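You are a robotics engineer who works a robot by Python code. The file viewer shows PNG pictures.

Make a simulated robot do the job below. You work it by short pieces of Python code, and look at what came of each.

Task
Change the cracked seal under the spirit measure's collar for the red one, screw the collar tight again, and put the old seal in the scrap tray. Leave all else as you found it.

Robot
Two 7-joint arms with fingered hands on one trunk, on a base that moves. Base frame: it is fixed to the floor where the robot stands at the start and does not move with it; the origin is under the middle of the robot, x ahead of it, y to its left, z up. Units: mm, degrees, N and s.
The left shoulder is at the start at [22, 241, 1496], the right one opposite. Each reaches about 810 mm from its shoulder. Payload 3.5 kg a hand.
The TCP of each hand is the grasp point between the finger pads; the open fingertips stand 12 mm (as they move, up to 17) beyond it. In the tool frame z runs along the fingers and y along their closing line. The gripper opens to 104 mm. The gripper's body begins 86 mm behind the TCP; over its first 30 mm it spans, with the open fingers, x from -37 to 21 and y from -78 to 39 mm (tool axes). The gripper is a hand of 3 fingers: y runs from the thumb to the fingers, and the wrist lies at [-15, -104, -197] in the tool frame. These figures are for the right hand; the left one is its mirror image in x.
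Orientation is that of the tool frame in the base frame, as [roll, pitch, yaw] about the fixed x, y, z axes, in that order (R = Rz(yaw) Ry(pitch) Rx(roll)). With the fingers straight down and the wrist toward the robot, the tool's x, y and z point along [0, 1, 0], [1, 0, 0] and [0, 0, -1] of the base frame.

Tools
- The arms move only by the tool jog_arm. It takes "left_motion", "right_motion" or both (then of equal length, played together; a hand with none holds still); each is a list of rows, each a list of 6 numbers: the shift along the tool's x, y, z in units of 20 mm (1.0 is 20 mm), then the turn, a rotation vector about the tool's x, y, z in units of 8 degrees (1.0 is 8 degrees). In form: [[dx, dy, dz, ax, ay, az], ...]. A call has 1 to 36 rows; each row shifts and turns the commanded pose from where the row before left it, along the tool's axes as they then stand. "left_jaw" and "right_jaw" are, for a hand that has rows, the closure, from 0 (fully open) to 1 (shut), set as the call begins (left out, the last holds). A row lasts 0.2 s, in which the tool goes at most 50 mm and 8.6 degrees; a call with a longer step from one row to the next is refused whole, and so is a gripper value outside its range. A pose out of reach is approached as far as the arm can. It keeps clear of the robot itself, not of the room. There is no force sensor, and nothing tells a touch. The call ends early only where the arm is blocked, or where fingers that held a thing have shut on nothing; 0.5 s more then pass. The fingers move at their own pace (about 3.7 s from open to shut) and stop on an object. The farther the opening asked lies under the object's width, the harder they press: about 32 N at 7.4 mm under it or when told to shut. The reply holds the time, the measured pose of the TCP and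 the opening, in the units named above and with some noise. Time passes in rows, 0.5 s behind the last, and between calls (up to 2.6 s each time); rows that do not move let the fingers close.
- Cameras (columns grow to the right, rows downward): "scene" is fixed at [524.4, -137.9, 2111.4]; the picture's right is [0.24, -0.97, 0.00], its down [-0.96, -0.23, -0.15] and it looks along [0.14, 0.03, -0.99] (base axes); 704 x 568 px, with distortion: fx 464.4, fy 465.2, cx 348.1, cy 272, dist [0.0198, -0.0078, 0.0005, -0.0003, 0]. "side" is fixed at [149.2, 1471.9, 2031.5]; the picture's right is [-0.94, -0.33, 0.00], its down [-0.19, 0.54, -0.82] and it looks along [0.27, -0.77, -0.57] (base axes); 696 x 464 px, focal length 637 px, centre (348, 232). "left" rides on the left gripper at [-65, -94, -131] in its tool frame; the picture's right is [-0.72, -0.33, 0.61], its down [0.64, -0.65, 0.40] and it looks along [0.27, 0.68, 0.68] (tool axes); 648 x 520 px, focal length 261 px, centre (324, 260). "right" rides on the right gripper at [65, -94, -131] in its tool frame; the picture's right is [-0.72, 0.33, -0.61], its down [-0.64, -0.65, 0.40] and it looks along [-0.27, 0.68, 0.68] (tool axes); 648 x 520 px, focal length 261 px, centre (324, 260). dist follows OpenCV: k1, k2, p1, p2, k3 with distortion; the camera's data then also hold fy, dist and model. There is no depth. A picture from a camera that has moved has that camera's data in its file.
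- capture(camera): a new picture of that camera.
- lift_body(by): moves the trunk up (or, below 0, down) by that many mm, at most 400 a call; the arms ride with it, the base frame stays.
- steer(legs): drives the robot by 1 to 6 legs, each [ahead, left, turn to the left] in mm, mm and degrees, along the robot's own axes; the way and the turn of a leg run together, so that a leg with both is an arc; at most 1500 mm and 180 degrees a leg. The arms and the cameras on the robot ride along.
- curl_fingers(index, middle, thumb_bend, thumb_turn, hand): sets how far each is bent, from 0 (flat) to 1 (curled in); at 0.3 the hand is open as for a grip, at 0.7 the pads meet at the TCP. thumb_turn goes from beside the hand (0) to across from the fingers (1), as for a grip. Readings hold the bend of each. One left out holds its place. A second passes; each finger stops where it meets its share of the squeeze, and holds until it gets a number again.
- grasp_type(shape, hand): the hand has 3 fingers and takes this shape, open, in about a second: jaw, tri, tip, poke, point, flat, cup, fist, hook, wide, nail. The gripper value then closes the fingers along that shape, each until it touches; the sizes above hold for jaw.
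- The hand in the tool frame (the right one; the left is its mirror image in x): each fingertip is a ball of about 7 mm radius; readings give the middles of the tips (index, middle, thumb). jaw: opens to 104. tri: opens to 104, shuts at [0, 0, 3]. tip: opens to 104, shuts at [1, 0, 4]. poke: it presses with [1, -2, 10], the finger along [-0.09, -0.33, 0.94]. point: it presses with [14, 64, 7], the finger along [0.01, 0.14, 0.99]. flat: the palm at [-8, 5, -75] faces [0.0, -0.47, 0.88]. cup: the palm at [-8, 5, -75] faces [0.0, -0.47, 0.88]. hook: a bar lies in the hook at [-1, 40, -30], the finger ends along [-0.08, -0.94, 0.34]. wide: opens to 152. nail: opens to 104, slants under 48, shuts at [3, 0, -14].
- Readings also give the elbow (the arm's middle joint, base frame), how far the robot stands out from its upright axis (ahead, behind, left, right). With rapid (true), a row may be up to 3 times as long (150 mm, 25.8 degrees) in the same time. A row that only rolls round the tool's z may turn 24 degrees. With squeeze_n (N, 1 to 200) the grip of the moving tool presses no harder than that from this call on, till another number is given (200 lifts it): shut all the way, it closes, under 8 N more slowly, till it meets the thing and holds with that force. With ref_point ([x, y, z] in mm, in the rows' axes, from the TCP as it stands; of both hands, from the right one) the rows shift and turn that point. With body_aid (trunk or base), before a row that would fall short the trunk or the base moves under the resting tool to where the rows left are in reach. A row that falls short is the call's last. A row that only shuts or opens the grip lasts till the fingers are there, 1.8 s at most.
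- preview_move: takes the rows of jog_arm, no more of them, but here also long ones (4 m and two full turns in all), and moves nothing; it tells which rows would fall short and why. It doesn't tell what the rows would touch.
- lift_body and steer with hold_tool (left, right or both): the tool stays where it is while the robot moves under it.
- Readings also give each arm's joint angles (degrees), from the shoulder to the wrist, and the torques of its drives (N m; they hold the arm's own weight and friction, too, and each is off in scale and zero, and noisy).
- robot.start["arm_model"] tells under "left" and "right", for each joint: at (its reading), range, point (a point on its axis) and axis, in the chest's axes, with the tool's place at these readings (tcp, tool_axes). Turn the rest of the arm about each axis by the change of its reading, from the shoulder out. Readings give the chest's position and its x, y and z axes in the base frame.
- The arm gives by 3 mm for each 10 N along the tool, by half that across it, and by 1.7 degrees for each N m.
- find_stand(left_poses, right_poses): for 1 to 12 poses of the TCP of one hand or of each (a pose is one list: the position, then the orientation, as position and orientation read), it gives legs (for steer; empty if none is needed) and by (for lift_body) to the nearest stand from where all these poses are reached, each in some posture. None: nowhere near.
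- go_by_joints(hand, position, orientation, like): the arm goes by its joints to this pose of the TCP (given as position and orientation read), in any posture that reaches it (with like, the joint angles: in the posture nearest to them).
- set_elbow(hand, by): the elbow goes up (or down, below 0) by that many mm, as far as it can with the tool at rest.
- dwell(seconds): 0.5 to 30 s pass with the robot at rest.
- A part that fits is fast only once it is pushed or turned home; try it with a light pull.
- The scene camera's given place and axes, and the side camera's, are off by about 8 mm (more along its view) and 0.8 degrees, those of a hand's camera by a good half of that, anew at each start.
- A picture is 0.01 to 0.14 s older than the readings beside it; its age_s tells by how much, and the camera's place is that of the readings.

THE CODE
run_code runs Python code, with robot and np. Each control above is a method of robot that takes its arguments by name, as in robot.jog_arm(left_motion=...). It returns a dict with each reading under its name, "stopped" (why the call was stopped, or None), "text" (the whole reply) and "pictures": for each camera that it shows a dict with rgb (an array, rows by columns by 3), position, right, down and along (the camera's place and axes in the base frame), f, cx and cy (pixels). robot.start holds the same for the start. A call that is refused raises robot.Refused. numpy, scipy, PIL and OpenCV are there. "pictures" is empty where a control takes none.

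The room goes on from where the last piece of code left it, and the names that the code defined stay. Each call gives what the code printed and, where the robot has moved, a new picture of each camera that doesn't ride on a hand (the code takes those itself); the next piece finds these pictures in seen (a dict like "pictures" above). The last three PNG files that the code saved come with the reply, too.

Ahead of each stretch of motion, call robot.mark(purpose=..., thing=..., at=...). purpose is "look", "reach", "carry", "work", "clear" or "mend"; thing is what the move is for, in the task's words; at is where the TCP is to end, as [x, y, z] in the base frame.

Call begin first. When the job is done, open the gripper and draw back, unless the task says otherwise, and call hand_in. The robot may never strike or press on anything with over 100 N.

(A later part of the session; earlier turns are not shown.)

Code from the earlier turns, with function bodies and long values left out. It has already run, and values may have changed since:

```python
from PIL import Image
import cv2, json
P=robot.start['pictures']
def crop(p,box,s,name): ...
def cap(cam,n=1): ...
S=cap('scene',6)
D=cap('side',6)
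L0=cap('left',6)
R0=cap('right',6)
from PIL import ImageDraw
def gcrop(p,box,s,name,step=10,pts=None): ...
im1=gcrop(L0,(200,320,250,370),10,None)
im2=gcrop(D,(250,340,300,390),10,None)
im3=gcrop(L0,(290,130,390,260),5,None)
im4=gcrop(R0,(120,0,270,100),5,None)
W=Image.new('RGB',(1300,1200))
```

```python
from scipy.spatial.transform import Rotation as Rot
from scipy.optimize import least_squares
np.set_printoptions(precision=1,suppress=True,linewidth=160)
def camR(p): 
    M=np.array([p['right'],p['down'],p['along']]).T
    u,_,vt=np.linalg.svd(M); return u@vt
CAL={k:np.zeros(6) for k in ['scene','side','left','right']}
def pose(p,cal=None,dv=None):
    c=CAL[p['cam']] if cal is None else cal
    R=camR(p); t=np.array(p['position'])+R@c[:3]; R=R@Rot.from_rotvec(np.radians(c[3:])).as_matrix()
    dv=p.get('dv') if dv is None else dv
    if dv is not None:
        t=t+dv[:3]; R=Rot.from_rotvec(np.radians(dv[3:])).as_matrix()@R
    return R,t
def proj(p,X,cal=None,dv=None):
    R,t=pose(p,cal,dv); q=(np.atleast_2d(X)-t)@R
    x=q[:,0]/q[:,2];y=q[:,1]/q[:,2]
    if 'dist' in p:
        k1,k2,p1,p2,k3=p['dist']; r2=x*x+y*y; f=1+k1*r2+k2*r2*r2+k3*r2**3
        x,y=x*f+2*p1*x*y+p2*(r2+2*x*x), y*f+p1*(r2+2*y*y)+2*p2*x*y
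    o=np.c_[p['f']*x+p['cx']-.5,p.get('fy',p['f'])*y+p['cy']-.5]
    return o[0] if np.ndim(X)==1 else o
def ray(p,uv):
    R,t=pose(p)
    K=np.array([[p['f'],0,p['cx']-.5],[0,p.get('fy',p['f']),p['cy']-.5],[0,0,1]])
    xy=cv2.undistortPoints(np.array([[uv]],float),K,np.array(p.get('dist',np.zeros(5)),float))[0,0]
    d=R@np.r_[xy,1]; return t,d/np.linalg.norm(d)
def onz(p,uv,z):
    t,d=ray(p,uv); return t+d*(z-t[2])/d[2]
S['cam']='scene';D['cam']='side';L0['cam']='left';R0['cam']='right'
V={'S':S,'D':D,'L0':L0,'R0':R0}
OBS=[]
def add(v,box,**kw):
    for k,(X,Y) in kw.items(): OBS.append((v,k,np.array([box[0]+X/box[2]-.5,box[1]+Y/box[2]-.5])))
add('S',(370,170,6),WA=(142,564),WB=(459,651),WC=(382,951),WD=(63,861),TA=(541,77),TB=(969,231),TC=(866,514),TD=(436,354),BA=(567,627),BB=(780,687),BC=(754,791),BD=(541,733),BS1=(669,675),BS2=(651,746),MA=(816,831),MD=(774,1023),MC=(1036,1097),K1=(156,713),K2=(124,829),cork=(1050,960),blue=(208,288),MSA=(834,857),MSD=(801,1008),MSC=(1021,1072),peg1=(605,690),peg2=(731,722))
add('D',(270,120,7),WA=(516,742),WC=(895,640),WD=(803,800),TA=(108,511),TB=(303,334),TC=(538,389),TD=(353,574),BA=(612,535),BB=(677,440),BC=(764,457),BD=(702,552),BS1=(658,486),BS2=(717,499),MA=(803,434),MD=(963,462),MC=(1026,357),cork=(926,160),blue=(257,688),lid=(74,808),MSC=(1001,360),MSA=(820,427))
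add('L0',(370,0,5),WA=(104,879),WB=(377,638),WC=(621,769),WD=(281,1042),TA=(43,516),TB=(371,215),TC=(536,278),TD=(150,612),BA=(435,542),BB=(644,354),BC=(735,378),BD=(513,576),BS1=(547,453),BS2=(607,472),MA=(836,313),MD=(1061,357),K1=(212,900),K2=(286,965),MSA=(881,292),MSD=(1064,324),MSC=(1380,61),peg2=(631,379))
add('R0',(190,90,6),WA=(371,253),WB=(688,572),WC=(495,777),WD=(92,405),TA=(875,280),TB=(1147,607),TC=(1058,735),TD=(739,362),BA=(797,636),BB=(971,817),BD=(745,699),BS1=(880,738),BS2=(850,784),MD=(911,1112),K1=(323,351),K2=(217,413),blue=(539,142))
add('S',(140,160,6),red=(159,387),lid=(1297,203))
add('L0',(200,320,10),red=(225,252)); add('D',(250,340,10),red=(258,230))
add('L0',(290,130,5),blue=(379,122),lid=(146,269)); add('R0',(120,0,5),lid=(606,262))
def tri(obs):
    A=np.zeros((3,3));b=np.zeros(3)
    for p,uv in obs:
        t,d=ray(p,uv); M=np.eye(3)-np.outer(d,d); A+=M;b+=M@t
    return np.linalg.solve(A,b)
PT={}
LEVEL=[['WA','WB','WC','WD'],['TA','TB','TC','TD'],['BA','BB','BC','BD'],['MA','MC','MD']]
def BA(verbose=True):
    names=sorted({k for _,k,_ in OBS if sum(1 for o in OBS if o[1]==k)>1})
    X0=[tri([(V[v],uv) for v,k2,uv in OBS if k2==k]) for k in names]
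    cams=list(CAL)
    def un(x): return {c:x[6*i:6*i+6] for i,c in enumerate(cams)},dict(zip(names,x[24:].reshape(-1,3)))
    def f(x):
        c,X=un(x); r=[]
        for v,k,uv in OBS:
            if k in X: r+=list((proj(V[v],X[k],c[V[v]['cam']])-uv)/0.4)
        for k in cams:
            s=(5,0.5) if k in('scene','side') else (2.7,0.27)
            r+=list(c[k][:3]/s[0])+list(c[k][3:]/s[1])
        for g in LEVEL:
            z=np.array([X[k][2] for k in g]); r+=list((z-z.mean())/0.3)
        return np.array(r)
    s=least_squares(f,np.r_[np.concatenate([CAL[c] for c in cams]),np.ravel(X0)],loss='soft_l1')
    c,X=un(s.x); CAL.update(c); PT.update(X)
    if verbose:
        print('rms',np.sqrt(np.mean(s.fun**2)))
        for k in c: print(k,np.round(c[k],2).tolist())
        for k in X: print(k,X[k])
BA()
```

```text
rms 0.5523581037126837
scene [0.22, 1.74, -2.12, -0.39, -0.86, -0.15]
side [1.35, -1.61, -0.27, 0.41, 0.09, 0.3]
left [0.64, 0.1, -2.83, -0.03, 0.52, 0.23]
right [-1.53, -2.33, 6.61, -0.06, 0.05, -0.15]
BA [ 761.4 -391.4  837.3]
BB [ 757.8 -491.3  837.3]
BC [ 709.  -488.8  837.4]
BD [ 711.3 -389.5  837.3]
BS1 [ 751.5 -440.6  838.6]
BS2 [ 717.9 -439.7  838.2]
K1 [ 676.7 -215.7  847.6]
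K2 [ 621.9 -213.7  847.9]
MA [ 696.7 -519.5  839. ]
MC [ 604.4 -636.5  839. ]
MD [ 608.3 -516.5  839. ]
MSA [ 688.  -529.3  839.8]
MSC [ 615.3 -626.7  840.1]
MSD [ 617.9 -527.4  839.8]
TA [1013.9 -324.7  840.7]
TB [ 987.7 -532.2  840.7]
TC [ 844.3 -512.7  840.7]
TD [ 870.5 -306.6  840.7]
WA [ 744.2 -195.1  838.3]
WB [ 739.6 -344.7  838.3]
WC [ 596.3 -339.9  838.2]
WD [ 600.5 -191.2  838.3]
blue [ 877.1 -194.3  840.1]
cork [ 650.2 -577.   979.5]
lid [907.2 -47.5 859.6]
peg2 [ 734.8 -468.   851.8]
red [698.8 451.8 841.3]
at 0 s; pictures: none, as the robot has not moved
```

```python
ZT=834.5
for uv in [(0,229),(187,280),(370,332),(497,369),(596,396),(642,164)]: print('edge',onz(S,uv,ZT))
for n,(X,Y) in dict(a=(1035,325),b=(1303,385),c=(1250,595),d=(982,525)).items(): print('tray',onz(S,(140+X/6-.5,160+Y/6-.5),ZT+25))
print('tin',tri([(S,(140+667/6-.5,160+558/6-.5)),(D,(270+402/7-.5,120+1015/7-.5))]))
print('card',tri([(S,(240.8,222.3)),(D,(287.5,309))]),tri([(S,(63,87))  ,(D,(133,319.5))]),tri([(S,(101,185))  ,(D,(209.5,421))]))
def circ(c,r,n=48): 
    a=np.linspace(0,2*np.pi,n,endpoint=False); return np.array(c)+np.c_[r*np.cos(a),r*np.sin(a),0*a]
MC=np.array([650.5,-577.5])
prof=[(979.5,15),(950,18),(947,28),(935,28)]
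pts=np.vstack([circ([*MC,z],r) for z,r in prof])
i1=gcrop(S,(495,305,560,355),12,None,pts=proj(S,pts)); i2=gcrop(D,(380,135,420,190),14,None,pts=proj(D,pts))
W=Image.new('RGB',(1340,780)); W.paste(i1,(0,0)); W.paste(i2,(780,0)); W.save('a.png')
AM=robot.start['arm_model']
def fk(h,q,all=False):
    m=AM[h]; R=np.eye(3);t=np.zeros(3); pts=[];axs=[]
    for i in range(7):
        a=np.array(m['axis'][i]);a=a/np.linalg.norm(a);p=np.array(m['point'][i])
        pts.append(R@p+t);axs.append(R@a)
        Ri=cv2.Rodrigues(a*np.radians(q[i]-m['at'][i]))[0]
        t=t+R@(p-Ri@p); R=R@Ri
    P_=R@np.array(m['tcp'])+t; Rt=R@np.array(m['tool_axes']).T
    return (P_,Rt,np.array(pts),np.array(axs)) if all else (P_,Rt)
def ik(h,P_,Rt,q0,it=60):
    q=np.array(q0,float); rg=np.array(AM[h]['range']); mid=rg.mean(1); hw=(rg[:,1]-rg[:,0])/2
    for k in range(it):
        p,R,pts,axs=fk(h,q,True)
        e=np.r_[P_-p,200*cv2.Rodrigues(Rt@R.T)[0].ravel()]
        J=np.vstack([np.cross(axs,p-pts).T,200*axs.T])
        Ji=J.T@np.linalg.inv(J@J.T+25*np.eye(6))
        u=(q-mid)/hw; g=-0.1*u**7
        dq=Ji@e+((np.eye(7)-Ji@J)@g if k<it-10 else 0)
        dq=np.degrees(dq); dq*=min(1,10/max(abs(dq).max(),1e-9))
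        q=np.clip(q+dq,rg[:,0]+2,rg[:,1]-2)
    return q,np.linalg.norm(e),pts
def Rdown(yaw): return Rot.from_euler('xyz',[180,0,yaw],degrees=True).as_matrix()
for stand in [(200,-450,1400),(200,-400,1400),(200,-500,1400),(150,-450,1400),(200,-450,1496),(250,-450,1496),(200,-350,1450)]:
    c=np.array(stand,float); out=[]
    for sg in(1,-1):
        q=AM['right']['at']; last=None
        for y in range(90,90+sg*271,sg*10):
            q,e,pts=ik('right',np.array([*MC,942])-c,Rdown(y),q,30)
            if e>2: break
            last=y
        out.append(last)
    o2=[]
    for sg in(1,-1):
        q=AM['left']['at']; last=None
        for y in range(40,40+sg*181,sg*10):
            q,e,pts=ik('left',np.array([*MC,935])-c,Rdown(y),q,30)
            if e>2: break
            last=y
        o2.append(last)
    print(stand,out,o2)
```

```text
edge [574.5 904.5 834.5]
edge [561.8 350.6 834.5]
edge [ 545.1 -176.8  834.5]
edge [ 532.3 -530.   834.5]
edge [ 527.5 -795.5  834.5]
edge [1189.  -811.4  834.5]
tray [822.   56.7 859.5]
tray [824.  -70.6 859.5]
tray [723.1 -70.5 859.5]
tray [725.2  56.6 859.5]
tin [663.7 167.2 956.4]
card [754.6 249.3 836. ] [ 919.1  659.1 1101.9] [766.  666.3 838.7]
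(200, -450, 1400) [230, -30] [90, 0]
(200, -400, 1400) [230, -50] [60, 30]
(200, -500, 1400) [220, -10] [120, -10]
(150, -450, 1400) [190, 0] [80, 40]
(200, -450, 1496) [180, 10] [None, None]
(250, -450, 1496) [220, -20] [80, 20]
(200, -350, 1450) [200, -30] [None, None]
at 0 s; pictures: a.png
```

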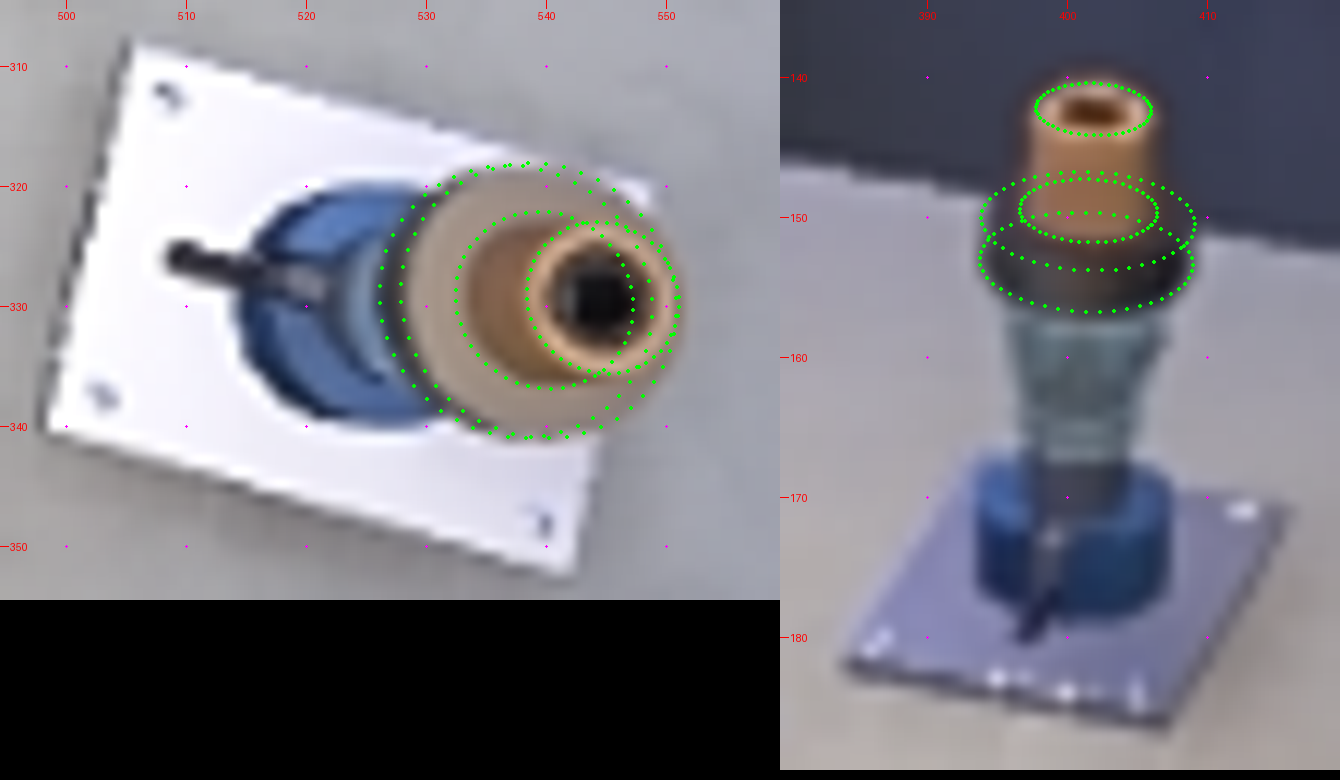

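```python
for stand in [(240,-450,1380),(220,-450,1380),(220,-450,1350),(240,-500,1380)]:
    c=np.array(stand,float); print(stand)
    for sg in(1,-1):
        q=AM['right']['at']
        for y in range(90,90+sg*181,sg*10):
            q,e,pts=ik('right',np.array([*MC,946])-c,Rdown(y),q,30)
            if e>2: break
            if y%30==0: print('  R',y,q,pts[3]+c)
    q,e,pts=ik('left',np.array([*MC,935])-c,Rdown(45),AM['left']['at']); print('  L',q,round(e,1),pts[3]+c)
    c[1]=-80
    q,e,pts=ik('left',np.array([773,-7,855])-c,Rdown(70),q); print('  Lt',q,round(e,1),pts[3]+c)
    q,e,pts=ik('left',np.array([699,452,845])-c,Rdown(135),q); print('  Lr',q,round(e,1),pts[3]+c)
r=robot.find_stand(left_poses=[[*MC,935,180,0,45]],right_poses=[[*MC,946,180,0,y] for y in (10,60,110,160,190)])
print(r['text'])
```

```text
(240, -450, 1380)
  R 90 [  5.9  12.2 -30.3 109.   -6.1 -76.4  33.4] [ 315.2 -740.3 1086.3]
  R 120 [ 12.4  25.8 -34.6 107.2  22.8 -64.9   9.8] [ 343.  -807.1 1113. ]
  R 150 [ 23.7  33.3 -42.7  98.1  54.1 -59.1 -23.7] [ 384.8 -839.9 1147.9]
  R 180 [ 35.   31.5 -49.4  84.   77.1 -68.  -60.5] [ 429.2 -829.4 1170.5]
  R 210 [ 46.8  25.1 -59.5  67.4  88.7 -81.6 -91. ] [ 476.7 -796.  1196.4]
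  R 240 [  58.3   16.2  -75.9   51.3   96.3  -91.9 -119. ] [ 516.6 -747.7 1229.5]
  R 270 [  65.4    6.5  -92.7   41.1   99.1  -98.4 -145.1] [ 534.8 -696.4 1252.6]
  R 90 [  5.9  12.2 -30.3 109.   -6.1 -76.4  33.4] [ 315.2 -740.3 1086.3]
  R 60 [  6.2   0.2 -30.  103.2 -28.3 -88.5  56.1] [ 317.1 -677.3 1082.8]
  R 30 [  10.9  -10.7  -26.7   91.1  -42.3 -100.6   78.2] [ 340.5 -622.1 1096.1]
  R 0 [  19.4  -18.9  -18.7   75.4  -47.4 -111.4  102.1] [ 379.3 -584.3 1122.6]
  L [ 36.3  -2.9 -66.1  73.7  18.9 -57.4  21.5] 0.0 [ 447.1 -251.1 1145.3]
  Lt [ 38.2   8.7 -56.7  52.6  21.9 -38.8  25.1] 0.0 [ 458.9  182.2 1152.5]
  Lr [ 20.8  40.9 -28.9  55.5  15.1 -43.   61.5] 0.0 [ 367.5  347.6 1167.3]
(220, -450, 1380)
  R 90 [  9.4  11.9 -30.4 105.   -4.5 -75.5  33.3] [ 313.1 -738.4 1089.9]
  R 120 [ 15.8  24.8 -35.1 102.9  24.5 -64.    8.6] [ 339.  -802.2 1116.4]
  R 150 [ 26.6  31.4 -42.9  93.2  55.9 -59.1 -26.3] [ 378.7 -831.1 1150.3]
  R 180 [ 37.6  28.9 -49.2  78.   78.  -68.9 -63.6] [ 422.3 -817.  1173.8]
  R 210 [ 49.4  21.7 -59.2  59.5  89.  -82.9 -94.9] [ 469.2 -778.9 1202.8]
  R 240 [  60.3   10.7  -75.2   39.2   95.5  -93.8 -125.2] [ 505.4 -719.3 1236.9]
  R 270 [  65.3   -2.9  -89.7   20.5   94.7 -101.3 -156.1] [ 512.3 -646.7 1254.7]
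  R 90 [  9.4  11.9 -30.4 105.   -4.5 -75.5  33.3] [ 313.1 -738.4 1089.9]
  R 60 [ 10.1   0.6 -30.2  99.1 -26.1 -88.   57.1] [ 317.2 -679.2 1087.3]
  R 30 [  15.1  -10.   -26.9   86.5  -39.5 -100.3   79.7] [ 341.3 -625.6 1102. ]
  R 0 [  24.1  -17.9  -18.9   69.5  -43.9 -110.7  104.3] [ 380.7 -588.7 1131.8]
  L [ 39.   -4.2 -65.7  68.4  21.8 -54.8  19.3] 0.0 [ 437.1 -257.9 1155.1]
  Lt [ 42.2   5.2 -57.5  42.8  26.8 -34.8  20.7] 0.0 [ 454.7  163.7 1166.3]
  Lr [ 26.6  38.5 -31.8  47.8  16.3 -40.8  59.4] 0.0 [ 371.8  336.4 1171.5]
(220, -450, 1350)
  R 90 [ 11.7  13.  -31.  109.5  -2.7 -81.4  33.7] [ 324.3 -743.9 1063.9]
  R 120 [ 17.5  25.7 -34.4 107.4  25.8 -69.2  10. ] [ 346.5 -806.5 1091.2]
  R 150 [ 27.8  32.3 -41.1  97.7  56.  -63.6 -23.4] [ 382.5 -835.8 1125.6]
  R 180 [ 38.9  30.4 -48.   82.8  78.2 -71.9 -59.5] [ 425.  -824.8 1151.2]
  R 210 [ 51.3  24.2 -59.5  65.2  90.7 -84.5 -90.4] [ 471.6 -791.4 1182.8]
  R 240 [  62.9   14.7  -77.3   47.7   99.3  -94.6 -119.8] [ 508.9 -739.8 1219.6]
  R 270 [  69.3    4.2  -93.9   36.   101.8 -101.6 -147.6] [ 522.6 -684.2 1241.1]
  R 90 [ 11.7  13.  -31.  109.5  -2.7 -81.4  33.7] [ 324.3 -743.9 1063.9]
  R 60 [ 11.5   0.2 -30.1 103.6 -25.7 -93.3  54.4] [ 324.5 -677.4 1059.4]
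  R 30 [  15.3  -12.1  -25.1   91.1  -42.5 -103.5   74.5] [ 342.  -615.2 1074.9]
  R 0 [  23.8  -20.8  -16.    74.6  -49.7 -113.    98.3] [ 377.9 -576.3 1105.6]
  L [ 40.   -3.5 -64.1  73.8  22.4 -60.4  19.7] 0.0 [ 442.2 -253.6 1128.7]
  Lt [ 41.3   8.6 -55.2  53.4  24.8 -42.4  22.3] 0.0 [ 451.4  182.2 1134.1]
  Lr [ 23.9  42.  -28.9  57.7  17.4 -47.4  59.2] 0.0 [ 357.4  352.1 1146.8]
(240, -500, 1380)
  R 90 [  8.1   5.9 -35.  104.8 -12.1 -77.9  36.3] [ 325.7 -755.  1084.6]
  R 120 [ 15.   19.2 -39.4 104.7  16.5 -67.2  13.7] [ 356.5 -822.6 1104.8]
  R 150 [ 26.1  27.  -46.8  96.7  47.8 -60.1 -17.8] [ 400.  -859.  1138.9]
  R 180 [ 37.1  25.8 -53.2  82.8  73.3 -66.2 -55.1] [ 443.7 -851.1 1165.9]
  R 210 [ 48.1  18.9 -61.6  65.2  86.9 -79.5 -87.2] [ 487.5 -814.3 1194.1]
  R 240 [  58.7    8.4  -75.8   45.8   95.1  -90.9 -117. ] [ 522.1 -757.3 1229.1]
  R 270 [  64.6   -4.6  -90.5   27.9   96.7  -99.5 -147. ] [ 529.3 -687.8 1251.6]
  R 90 [  8.1   5.9 -35.  104.8 -12.1 -77.9  36.3] [ 325.7 -755.  1084.6]
  R 60 [  9.6  -3.9 -36.3  97.2 -31.  -90.8  61.7] [ 332.9 -703.1 1088.3]
  R 30 [  15.   -13.6  -33.2   83.4  -40.9 -103.6   85.6] [ 358.3 -654.4 1106.7]
  L [ 32.4   4.9 -61.6  83.2  20.3 -59.5  17.1] 0.0 [ 433.6 -259.  1131.7]
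  Lt [ 36.7   7.7 -52.8  52.6  20.4 -39.4  22.3] 0.0 [ 454.5  178.  1148.4]
  Lr [ 19.5  39.  -23.8  55.5  13.3 -43.6  58.2] 0.0 [ 365.5  341.3 1160.9]
legs: [[225.0, -375.0, 0.0]]
by: -300.0
at 0 s; pictures: scene, side
```

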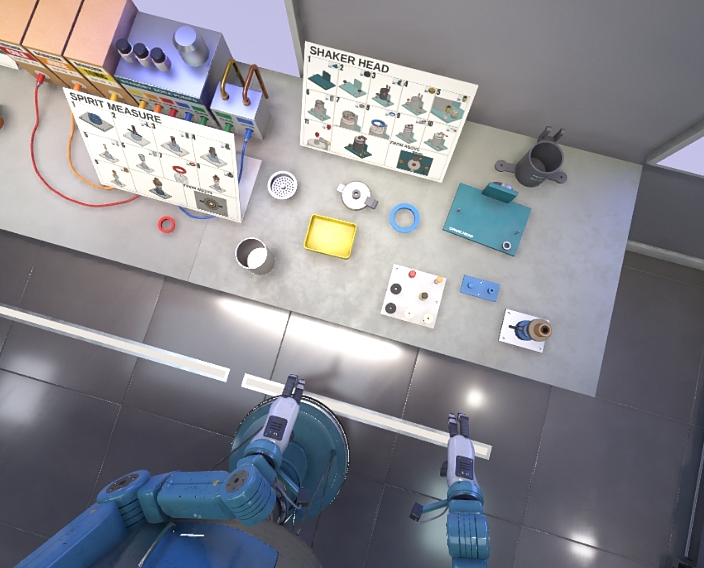

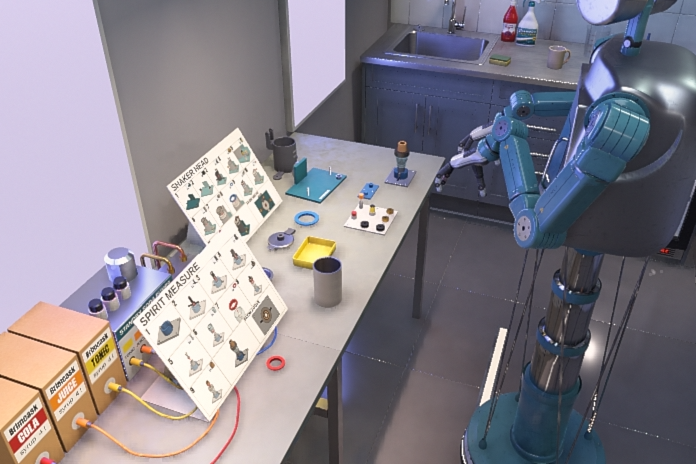

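```python
def show(r,hs=('left','right')):
    print('t',r['time_s'],'stopped',r['stopped'],'base',r['robot x, y, heading'],'chest',r['chest position'])
    for h in hs:
        print(h,r[h+'_position'],r[h+'_orientation'],'gap',r[h+'_finger_gap'],'tips',r[h+'_fingertips'])
        print('   q',r[h+'_joint angles'],'tq',r[h+'_joint torques'],'elb',r[h+'_elbow'])
robot.mark(purpose='reach',thing="spirit measure's collar",at=[583,-843,933])
r=robot.steer(legs=[[240,-450,0]]); show(r)
L1=cap('left',4); L1['cam']='left'; R1=cap('right',4); R1['cam']='right'
r=robot.lift_body(by=-130); show(r); ST=r
def C(cam,n=4):
    ps=[robot.capture(camera=cam)['pictures'][cam] for i in range(n)]
    p=dict(ps[-1]); p['rgb']=np.clip(np.mean([q['rgb'].astype(np.float32) for q in ps],0),0,255).astype(np.uint8)
    for k in('position','right','down','along'): p[k]=np.mean([q[k] for q in ps],0)
    p['sd']=np.std([q['position'] for q in ps],0); p['cam']=cam; return p
L2=C('left');R2=C('right'); print(L2['sd'])
crop(L2,(0,0,648,520),2,'a.png');crop(R2,(0,0,648,520),2,'b.png');crop(L1,(0,0,648,520),2,'c.png')
```

```text
t 3.7 stopped None base [238.9, -434.7, -0.3] chest [239.4, -437.0, 1495.6]
left [580.3, -487.1, 1143.3] [180.0, 0.0, 89.9] gap 103.7 tips [[-5.3, 58.2, 2.5], [10.6, 59.3, 3.6], [-0.1, -59.5, 2.0]]
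   q [21.9, -2.9, -61.2, 109.5, -15.4, -103.9, 56.3] tq [6.69, -4.08, 1.13, 3.92, -0.61, 0.64, 0.06] elb [386.1, -240.0, 1223.1]
right [578.9, -831.5, 1063.6] [179.9, 0.1, 90.0] gap 103.8 tips [[6.5, 57.5, 3.0], [-11.4, 59.0, 3.7], [-0.1, -58.7, 1.8]]
   q [-23.4, 46.5, 4.4, 115.1, 32.4, -51.6, 19.3] tq [2.39, 7.11, 4.17, 3.7, -0.26, 0.61, 0.1] elb [199.9, -899.3, 1294.9]
t 5.9 stopped None base [239.3, -435.2, -0.3] chest [251.9, -438.2, 1365.6]
left [581.2, -489.3, 1014.7] [180.0, 0.0, 89.9] gap 103.7 tips [[-5.3, 58.2, 2.5], [10.6, 59.3, 3.6], [-0.1, -59.5, 2.0]]
   q [25.0, -1.6, -64.2, 111.2, -13.9, -106.0, 59.6] tq [6.6, -3.76, 1.21, 3.37, -0.63, 0.58, 0.07] elb [401.0, -233.8, 1095.0]
right [580.3, -831.8, 933.5] [179.9, 0.1, 90.0] gap 103.8 tips [[6.5, 57.5, 3.0], [-11.4, 59.0, 3.7], [-0.1, -58.7, 1.8]]
   q [-24.7, 46.4, 6.2, 116.9, 32.1, -51.3, 19.6] tq [2.82, 6.85, 3.86, 3.32, -0.23, 0.73, 0.02] elb [199.3, -899.0, 1168.3]
[0. 0. 0.]
at 6 s; pictures: scene, side, a.png, b.png, c.png
```

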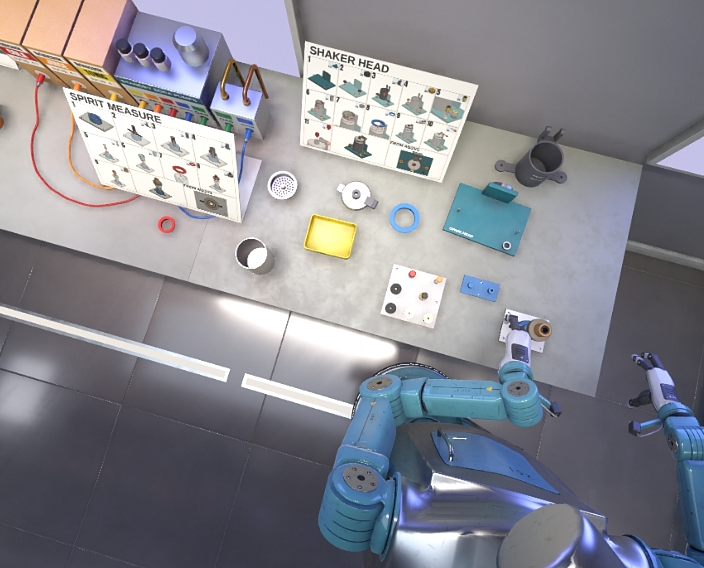

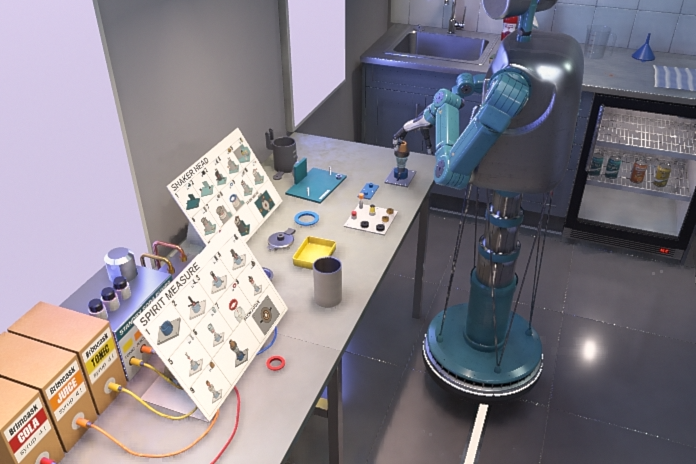

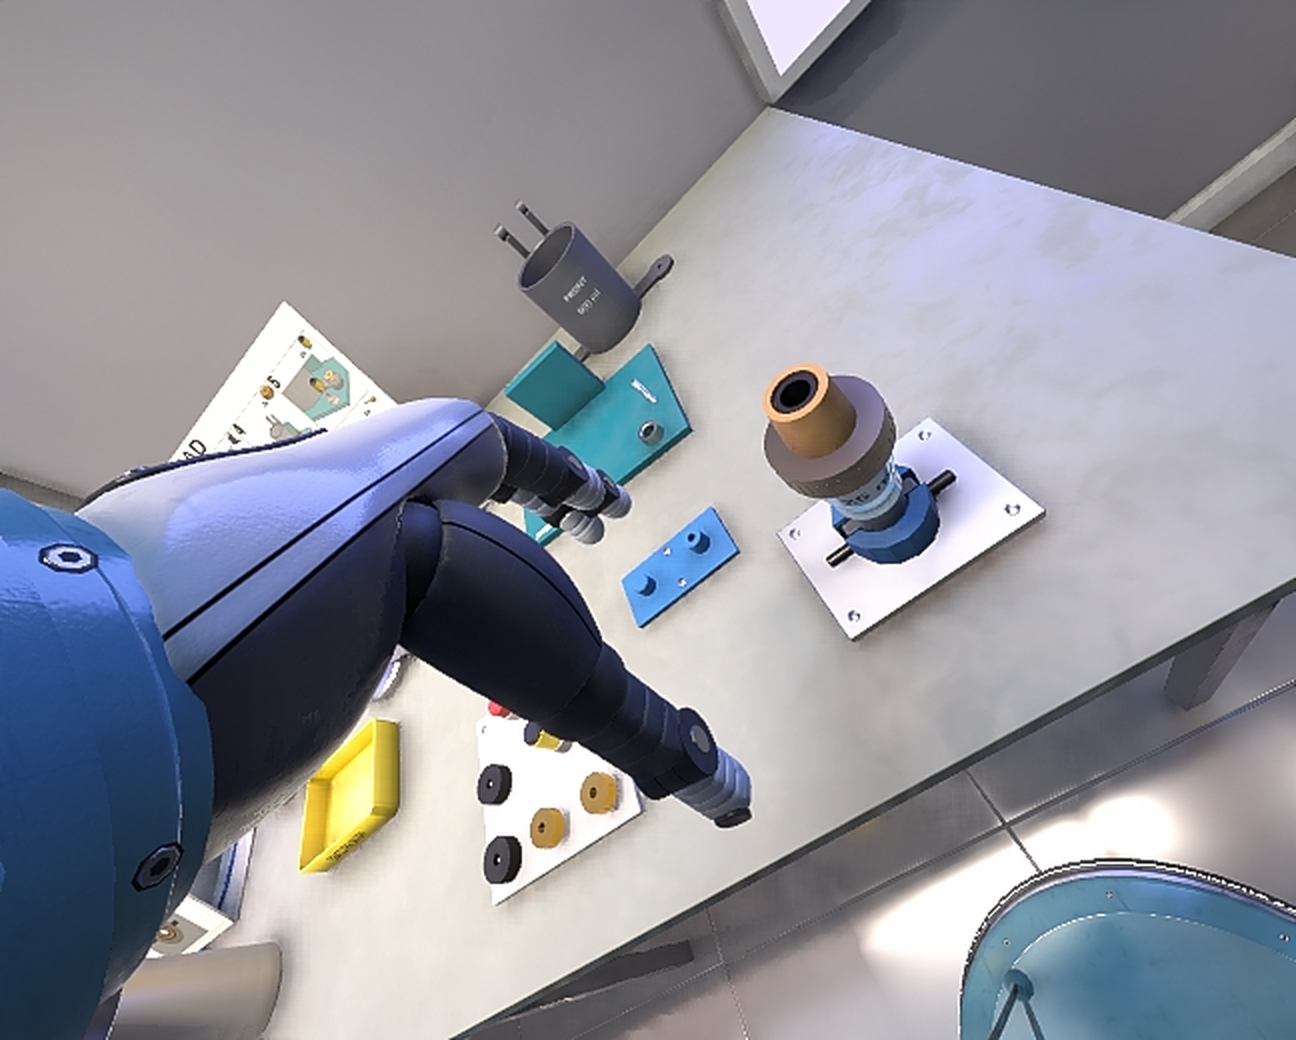

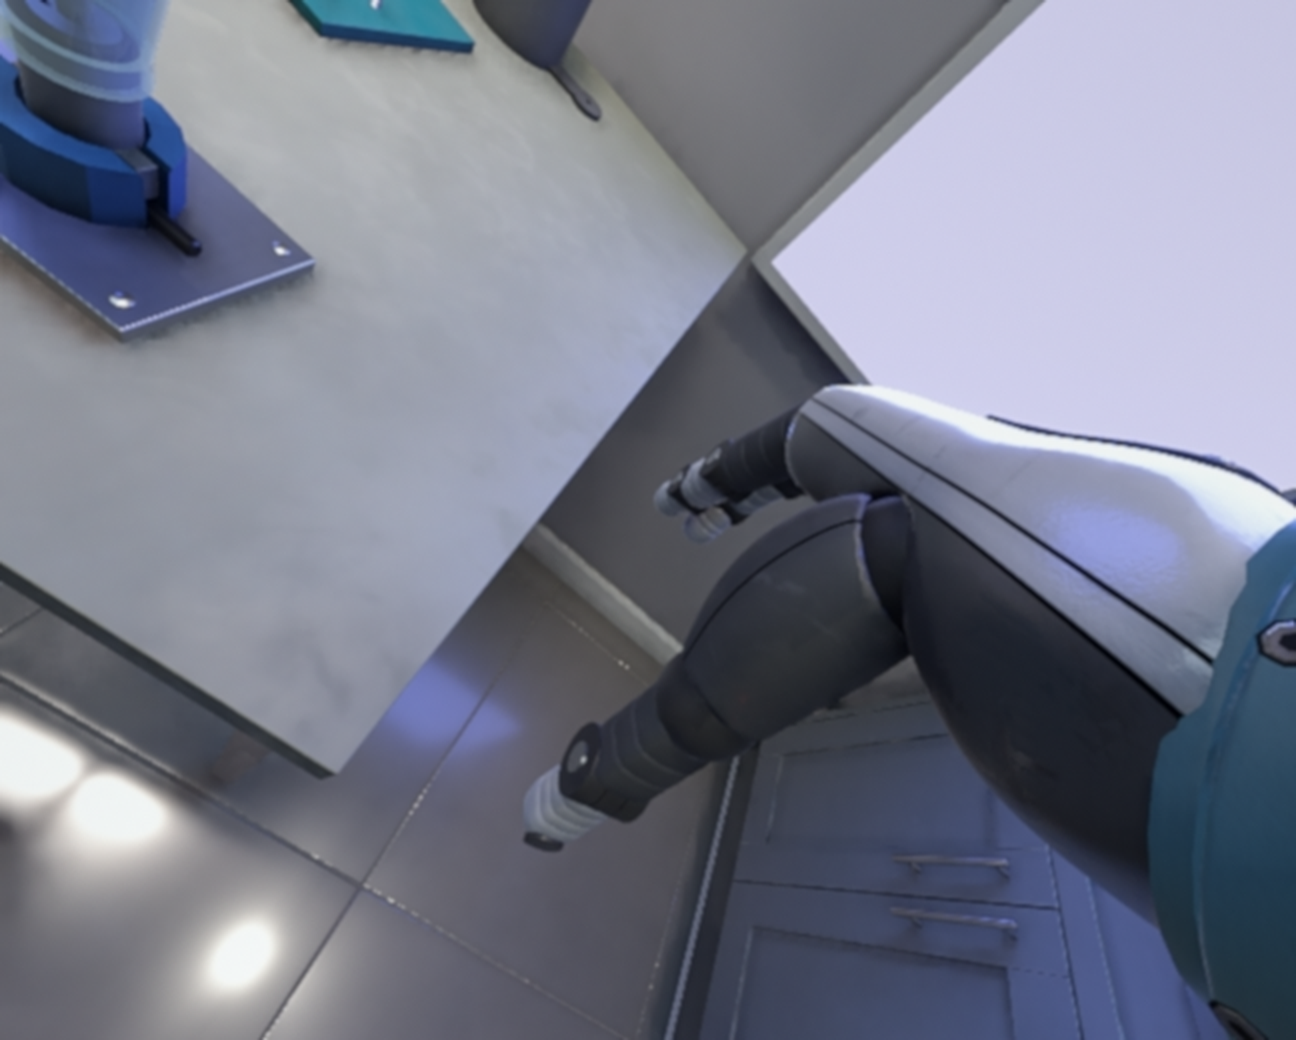

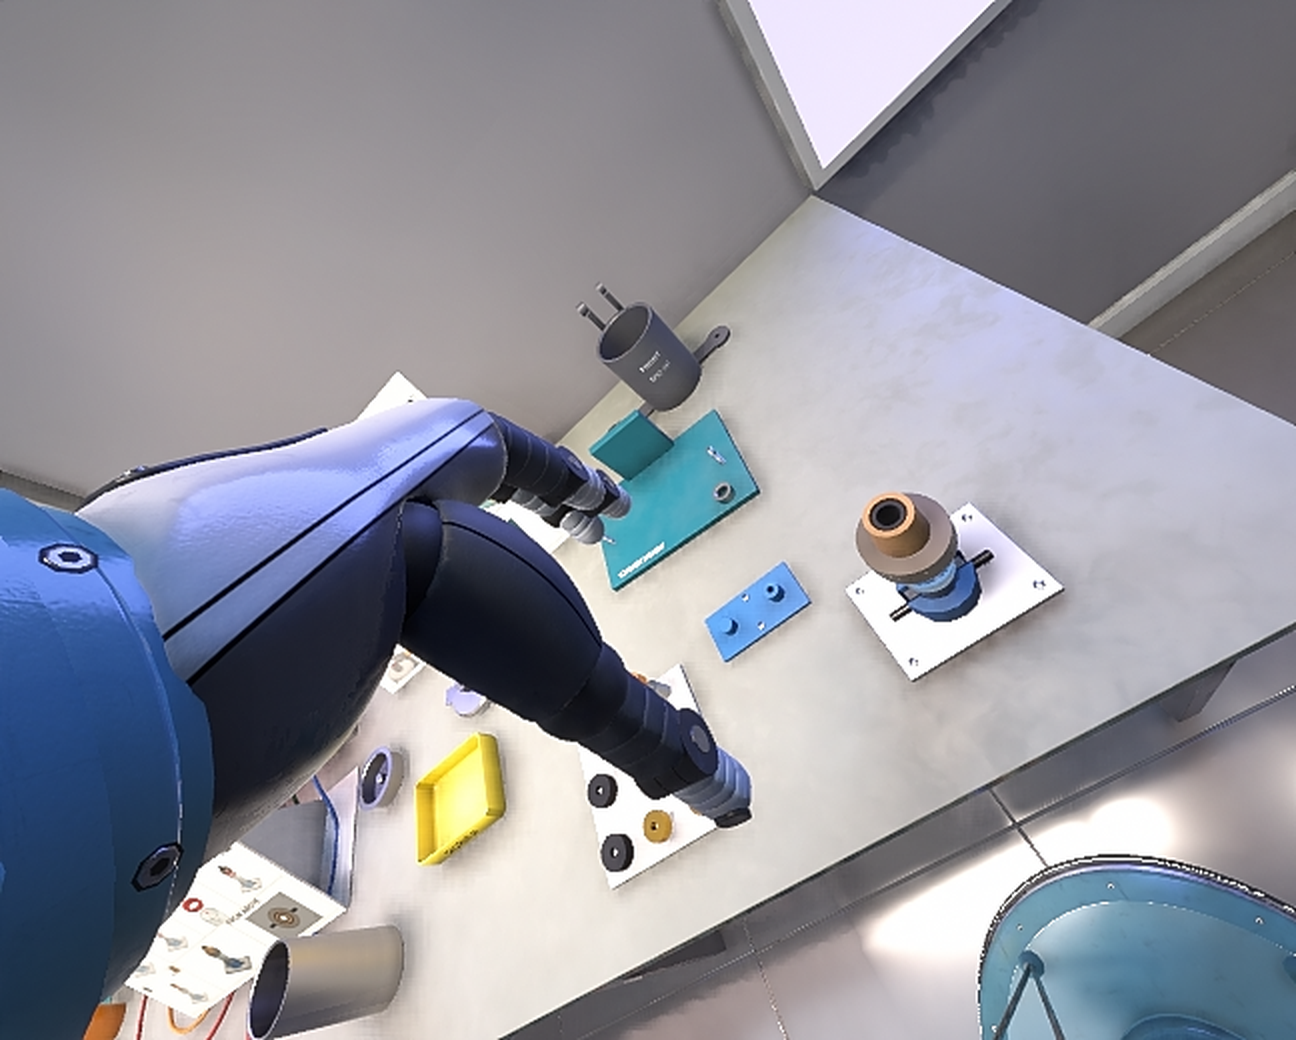

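```python
allp=np.array(list(PT.values()))
gcrop(L2,(300,160,530,330),6,'a.png',pts=proj(L2,allp))
gcrop(L1,(300,195,540,350),6,'b.png',pts=proj(L1,allp))
gcrop(R2,(0,0,250,180),5,'c.png',pts=proj(R2,allp))
```

```text
at 6 s; pictures: a.png, b.png, c.png
```

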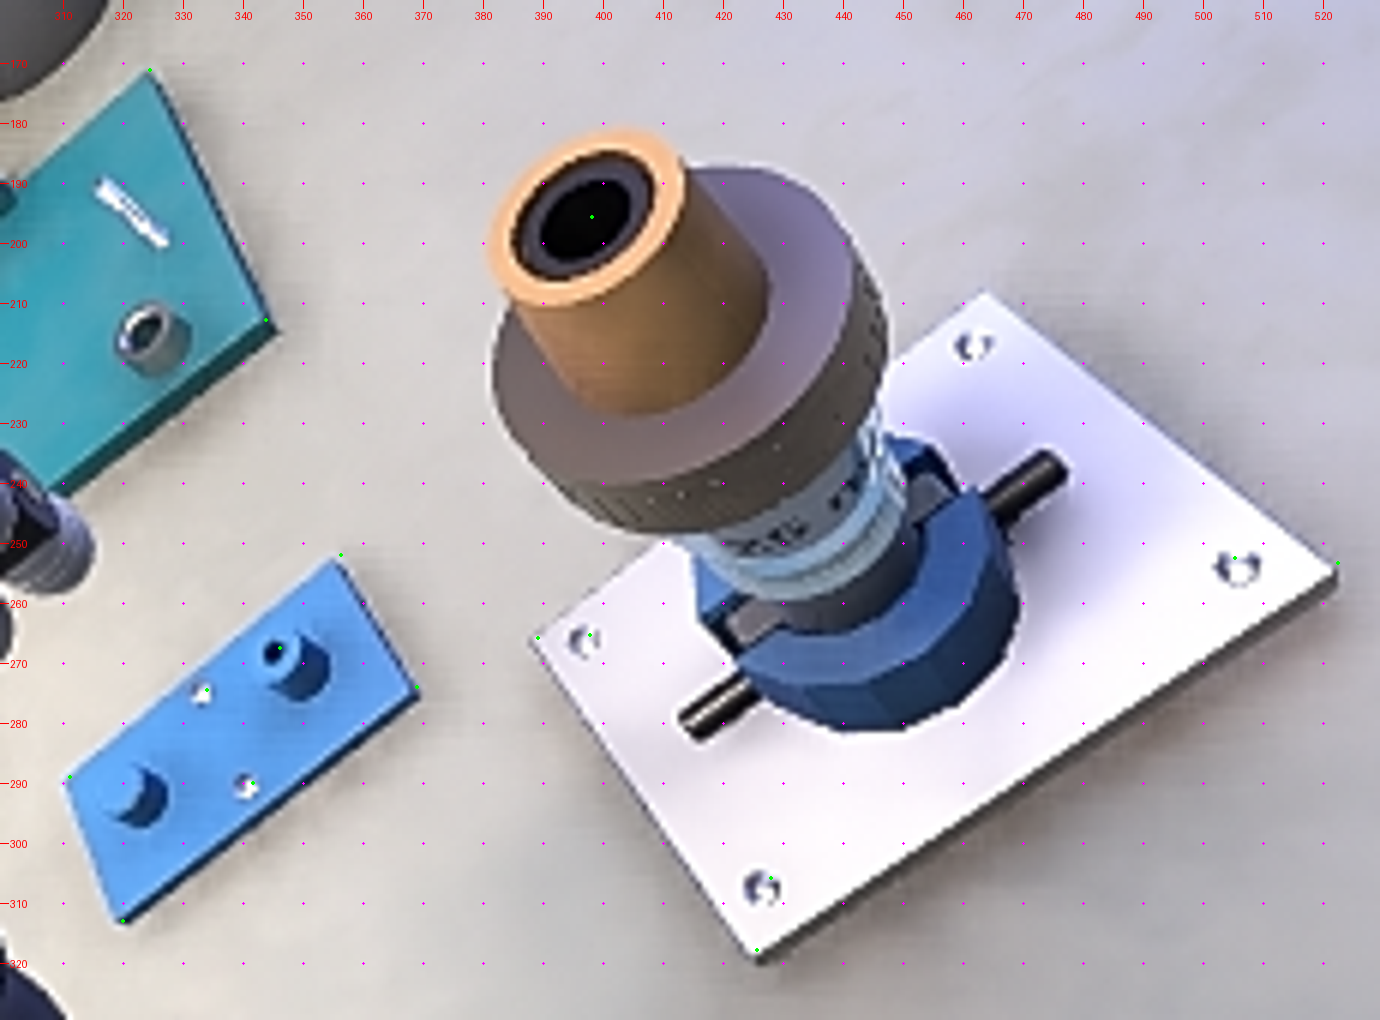

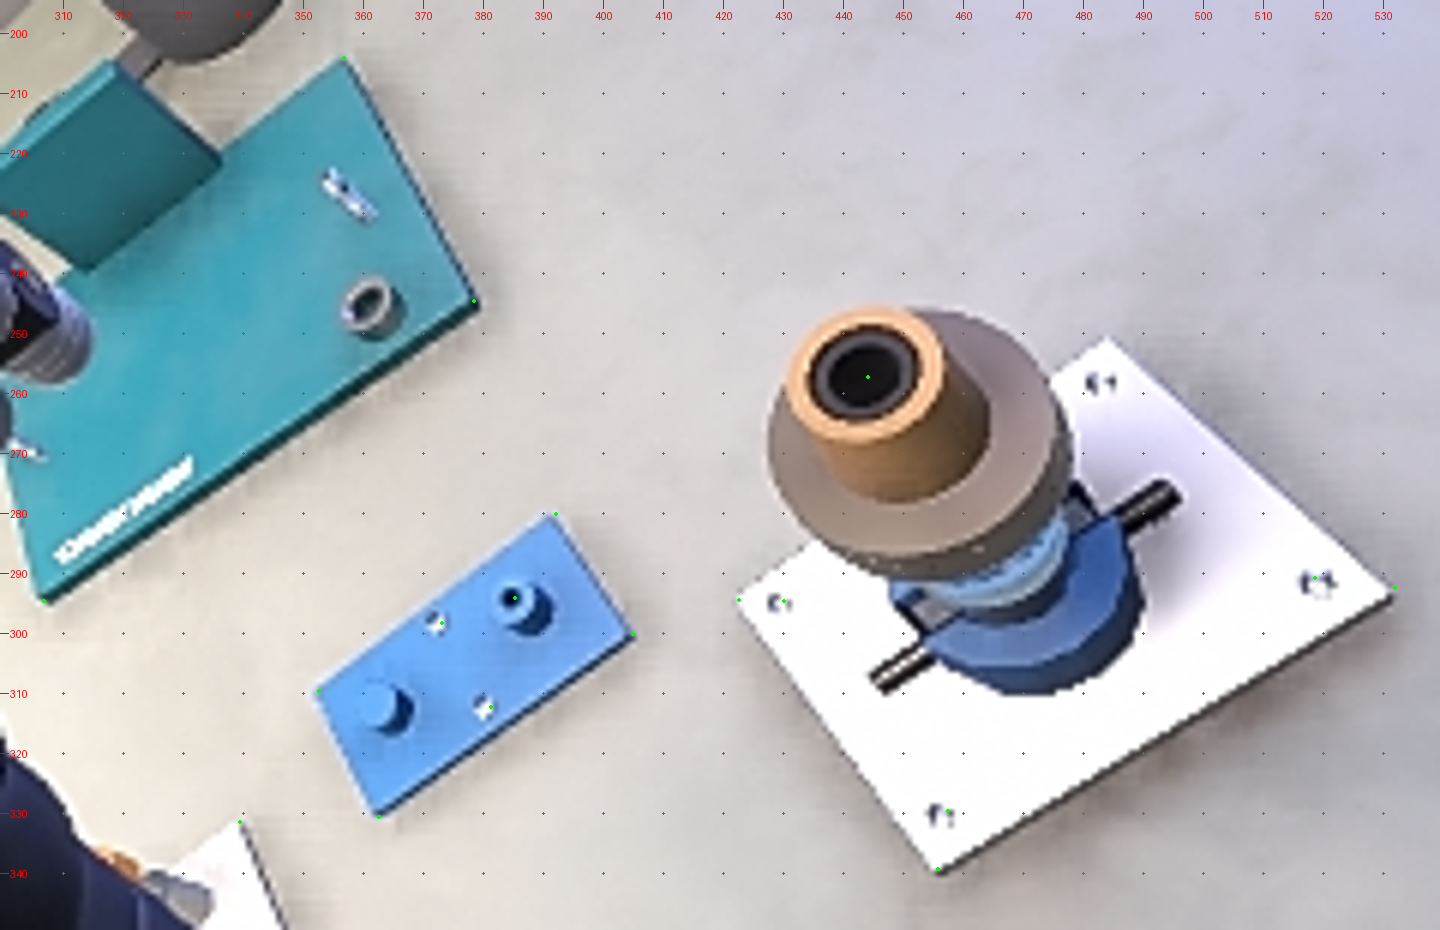

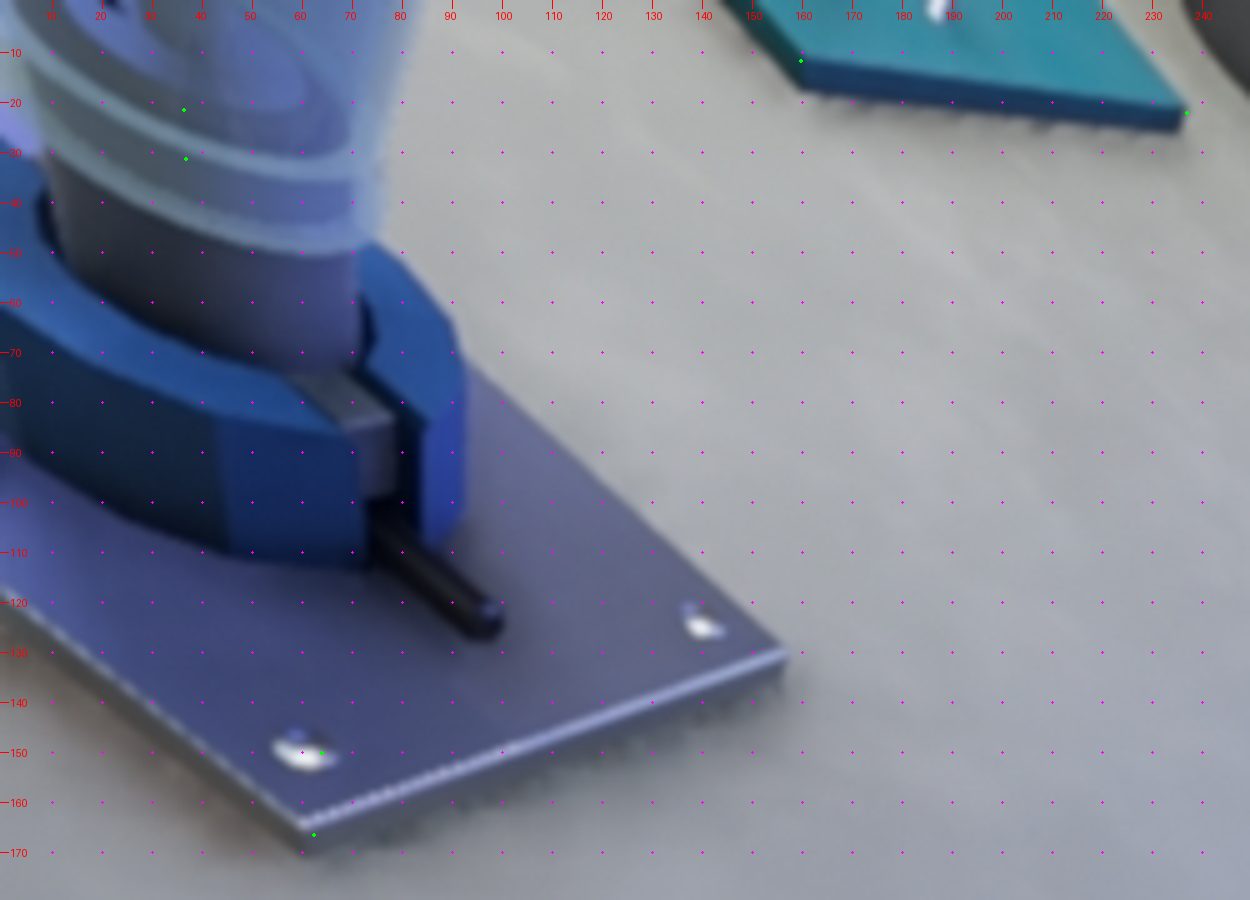

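```python
V.update(L1=L1,L2=L2,R2=R2)
add('L2',(300,160,6),TB=(150,69),TC=(268,319),BA=(64,780),BB=(335,556),BC=(415,690),BD=(119,921),BS1=(202,692),BS2=(246,786),peg2=(273,652),MA=(529,640),MB=(984,290),MC=(1337,567),MD=(755,957),MSA=(585,640),MSB=(974,346),MSC=(1238,566),MSD=(762,887),cork=(583,215),peg1=(121,787))
add('L1',(300,195,6),TB=(343,57),TC=(474,301),TD=(42,600),BA=(314,692),BB=(552,513),BC=(632,634),BD=(376,816),BS1=(436,623),BS2=(484,708),peg2=(511,598),MA=(736,600),MB=(1107,339),MC=(1393,593),MD=(936,872),MSA=(781,602),MSB=(1100,383),MSC=(1318,583),MSD=(941,816),cork=(865,373),peg1=(378,702),WB=(241,820))
add('R2',(0,0,5),TC=(803,59),TB=(1186,107),MC=(303,826),MB=(787,651))
LEVEL[3]=['MA','MB','MC','MD']
BA()
def U(box,pts): return [np.array([box[0]+X/box[2]-.5,box[1]+Y/box[2]-.5]) for X,Y in pts]
def fitcirc(sets,x0,fix={}):
    idx=[i for i in range(4) if i not in fix]
    def full(x):
        y=np.array(x0,float); y[idx]=x
        for i,v in fix.items(): y[i]=v
        return y
    def f(x):
        y=full(x); return [np.linalg.norm(onz(p,uv,y[2])[:2]-y[:2])-y[3] for p,uvs in sets for uv in uvs]
    s=least_squares(f,np.array(x0,float)[idx]); return full(s.x),round(float(np.std(s.fun)),2)
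b2=(300,160,6);b1=(300,195,6)
print('cork',fitcirc([(L2,U(b2,[(487,250),(550,305),(686,180),(620,128),(540,160),(640,268)])),(L1,U(b1,[(785,385),(860,443),(945,365),(875,306)]))],[650,-577,980,15]))
print('collar top',fitcirc([(L2,U(b2,[(492,375),(530,455),(620,481),(720,457),(800,390),(853,270),(825,200),(745,167)])),(L1,U(b1,[(768,445),(810,527),(900,556),(1000,512),(1052,420),(1020,345),(950,310)]))],[650,-577,947,28]))
print('plate ctr',np.mean([PT[k] for k in('MA','MB','MC','MD')],0))
print('collar bot',fitcirc([(L2,U(b2,[(600,517),(680,534),(760,513),(830,460),(875,395)])),(L1,U(b1,[(930,582),(1000,563),(1055,512)]))],[*PT['cork'][:2],935,27.5],{0:PT['cork'][0],1:PT['cork'][1],3:27.5}))
```

```text
rms 0.6032027567048698
scene [1.04, 1.31, -2.46, -0.43, -0.92, -0.15]
side [0.54, -0.77, -2.03, 0.43, 0.12, 0.23]
left [0.88, -0.23, -3.5, -0.11, 0.52, 0.17]
right [-2.09, -1.93, 6.77, -0.01, 0.1, -0.23]
BA [ 760.3 -390.4  838.2]
BB [ 757.2 -490.6  838.2]
BC [ 708.  -488.5  838.1]
BD [ 710.6 -389.1  838.1]
BS1 [ 750.7 -439.7  839.8]
BS2 [ 716.7 -438.6  839.8]
K1 [ 676.1 -215.6  847.6]
K2 [ 621.3 -213.8  847.9]
MA [ 696.2 -518.8  840. ]
MB [ 692.9 -638.4  839.9]
MC [ 603.2 -635.9  840. ]
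MD [ 607.  -515.9  839.9]
MSA [ 687.  -528.4  840.7]
MSB [ 685.5 -629.1  837.2]
MSC [ 613.6 -626.5  840.3]
MSD [ 616.4 -525.7  841.8]
TA [1013.  -324.2  840.9]
TB [ 987.  -531.6  841.1]
TC [ 844.  -512.8  840.8]
TD [ 870.  -306.3  840.8]
WA [ 743.5 -195.   838.3]
WB [ 739.3 -344.8  838.3]
WC [ 595.8 -339.9  838.3]
WD [ 599.9 -191.3  838.3]
blue [ 876.4 -194.1  840. ]
cork [ 649.9 -576.8  980.9]
lid [906.6 -47.3 859.3]
peg1 [ 735.1 -411.3  850. ]
peg2 [ 733.6 -467.   853.2]
red [698.1 452.4 840.9]
cork (array([ 650.9, -576.9,  979.9,   14.8]), 0.22)
collar top (array([ 651.7, -577. ,  950.7,   28.1]), 0.41)
plate ctr [ 649.8 -577.3  839.9]
collar bot (array([ 649.9, -576.8,  934.3,   27.5]), 0.25)
at 6 s; pictures: none, as the robot has not moved
```

```python
from scipy.interpolate import PchipInterpolator, BSpline
MC=np.array([650.3,-577.0])
def cur(h,r=None):
    r=r or ST; return np.array(r[h+'_position'],float),Rot.from_euler('xyz',r[h+'_orientation'],degrees=True).as_matrix()
def torows(p0,R0_,poses):
    rows=[]
    for p,R in poses:
        rows.append(list(R0_.T@(p-p0)/20)+list(np.degrees(Rot.from_matrix(R0_.T@R).as_rotvec())/8)); p0,R0_=p,R
    return [[float(a) for a in r] for r in rows]
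def ease(n,ramp=2.5):
    t=np.arange(n)+.5; v=np.minimum(1,np.minimum(t,n-t)/ramp+0.12); return np.cumsum(v)/v.sum()
def path(h,pts,R1_,n=None,v=40,w=8,start=None,turn=None):
    p0,Ra=start or cur(h); cp=np.array([p0]+[np.array(q,float) for q in pts]); k=min(2,len(cp)-1)
    kn=np.r_[[0]*k,np.linspace(0,1,len(cp)-k+1),[1]*k]; c=BSpline(kn,cp,k)(np.linspace(0,1,400))
    s=np.r_[0,np.cumsum(np.linalg.norm(np.diff(c,axis=0),axis=1))]+np.arange(400)*1e-9
    rv=Rot.from_matrix(R1_@Ra.T).as_rotvec(); ang=np.degrees(np.linalg.norm(rv))
    a,b=turn or (0,1)
    def mk(n):
        e=ease(n); return e,np.clip((e-a)/(b-a),0,1)
    if n is None:
        n=1
        while True:
            e,g=mk(n)
            if np.diff(np.r_[0,e]).max()*s[-1]<=v and np.diff(np.r_[0,g]).max()*ang<=w: break
            n+=1
    e,g=mk(n)
    poses=[(np.array([np.interp(u*s[-1],s,c[:,i]) for i in range(3)]),Rot.from_rotvec(rv*gg).as_matrix()@Ra) for u,gg in zip(e,g)]
    return torows(p0,Ra,poses),poses
def jog(hs=('left','right'),**kw):
    global ST
    ST=robot.jog_arm(**kw); show(ST,hs); return ST
Rg=Rdown(40); off=np.array([-1.5,0,0])
pg=np.array([*MC,1005])-Rg@off
rr,pr=path('right',[[610,-770,1030],[pg[0],pg[1]-20,1035],pg],Rg)
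rl,pl=path('left',[[600,-325,985]],Rdown(50),n=len(rr)-2); rl+=[[0]*6]*2
print(np.array([p for p,_ in pr])); print(np.abs(np.array(rl)).max(0))
pv=robot.preview_move(left_motion=rl,right_motion=rr); print(pv['text'])
```

```text
[[ 583.4 -825.2  943.4]
 [ 590.5 -809.2  964.7]
 [ 600.7 -783.6  991.2]
 [ 611.1 -753.7 1012.7]
 [ 621.3 -719.7 1027. ]
 [ 630.7 -683.1 1032.5]
 [ 639.3 -645.7 1031.9]
 [ 647.  -608.8 1025.8]
 [ 650.9 -584.3 1013.9]
 [ 651.4 -576.  1005. ]]
[1.4 0.5 0.2 0.  0.  0.8]
every row is in reach
left fingertips at the last pose, as now bent (base frame): [[640.0, -366.0, 982.0], [652.0, -353.0, 981.0], [555.0, -286.0, 983.0]]
right fingertips at the last pose, as now bent (base frame): [[693.0, -617.0, 1002.0], [681.0, -628.0, 1001.0], [614.0, -531.0, 1003.0]]
at 6 s; pictures: scene, side
```

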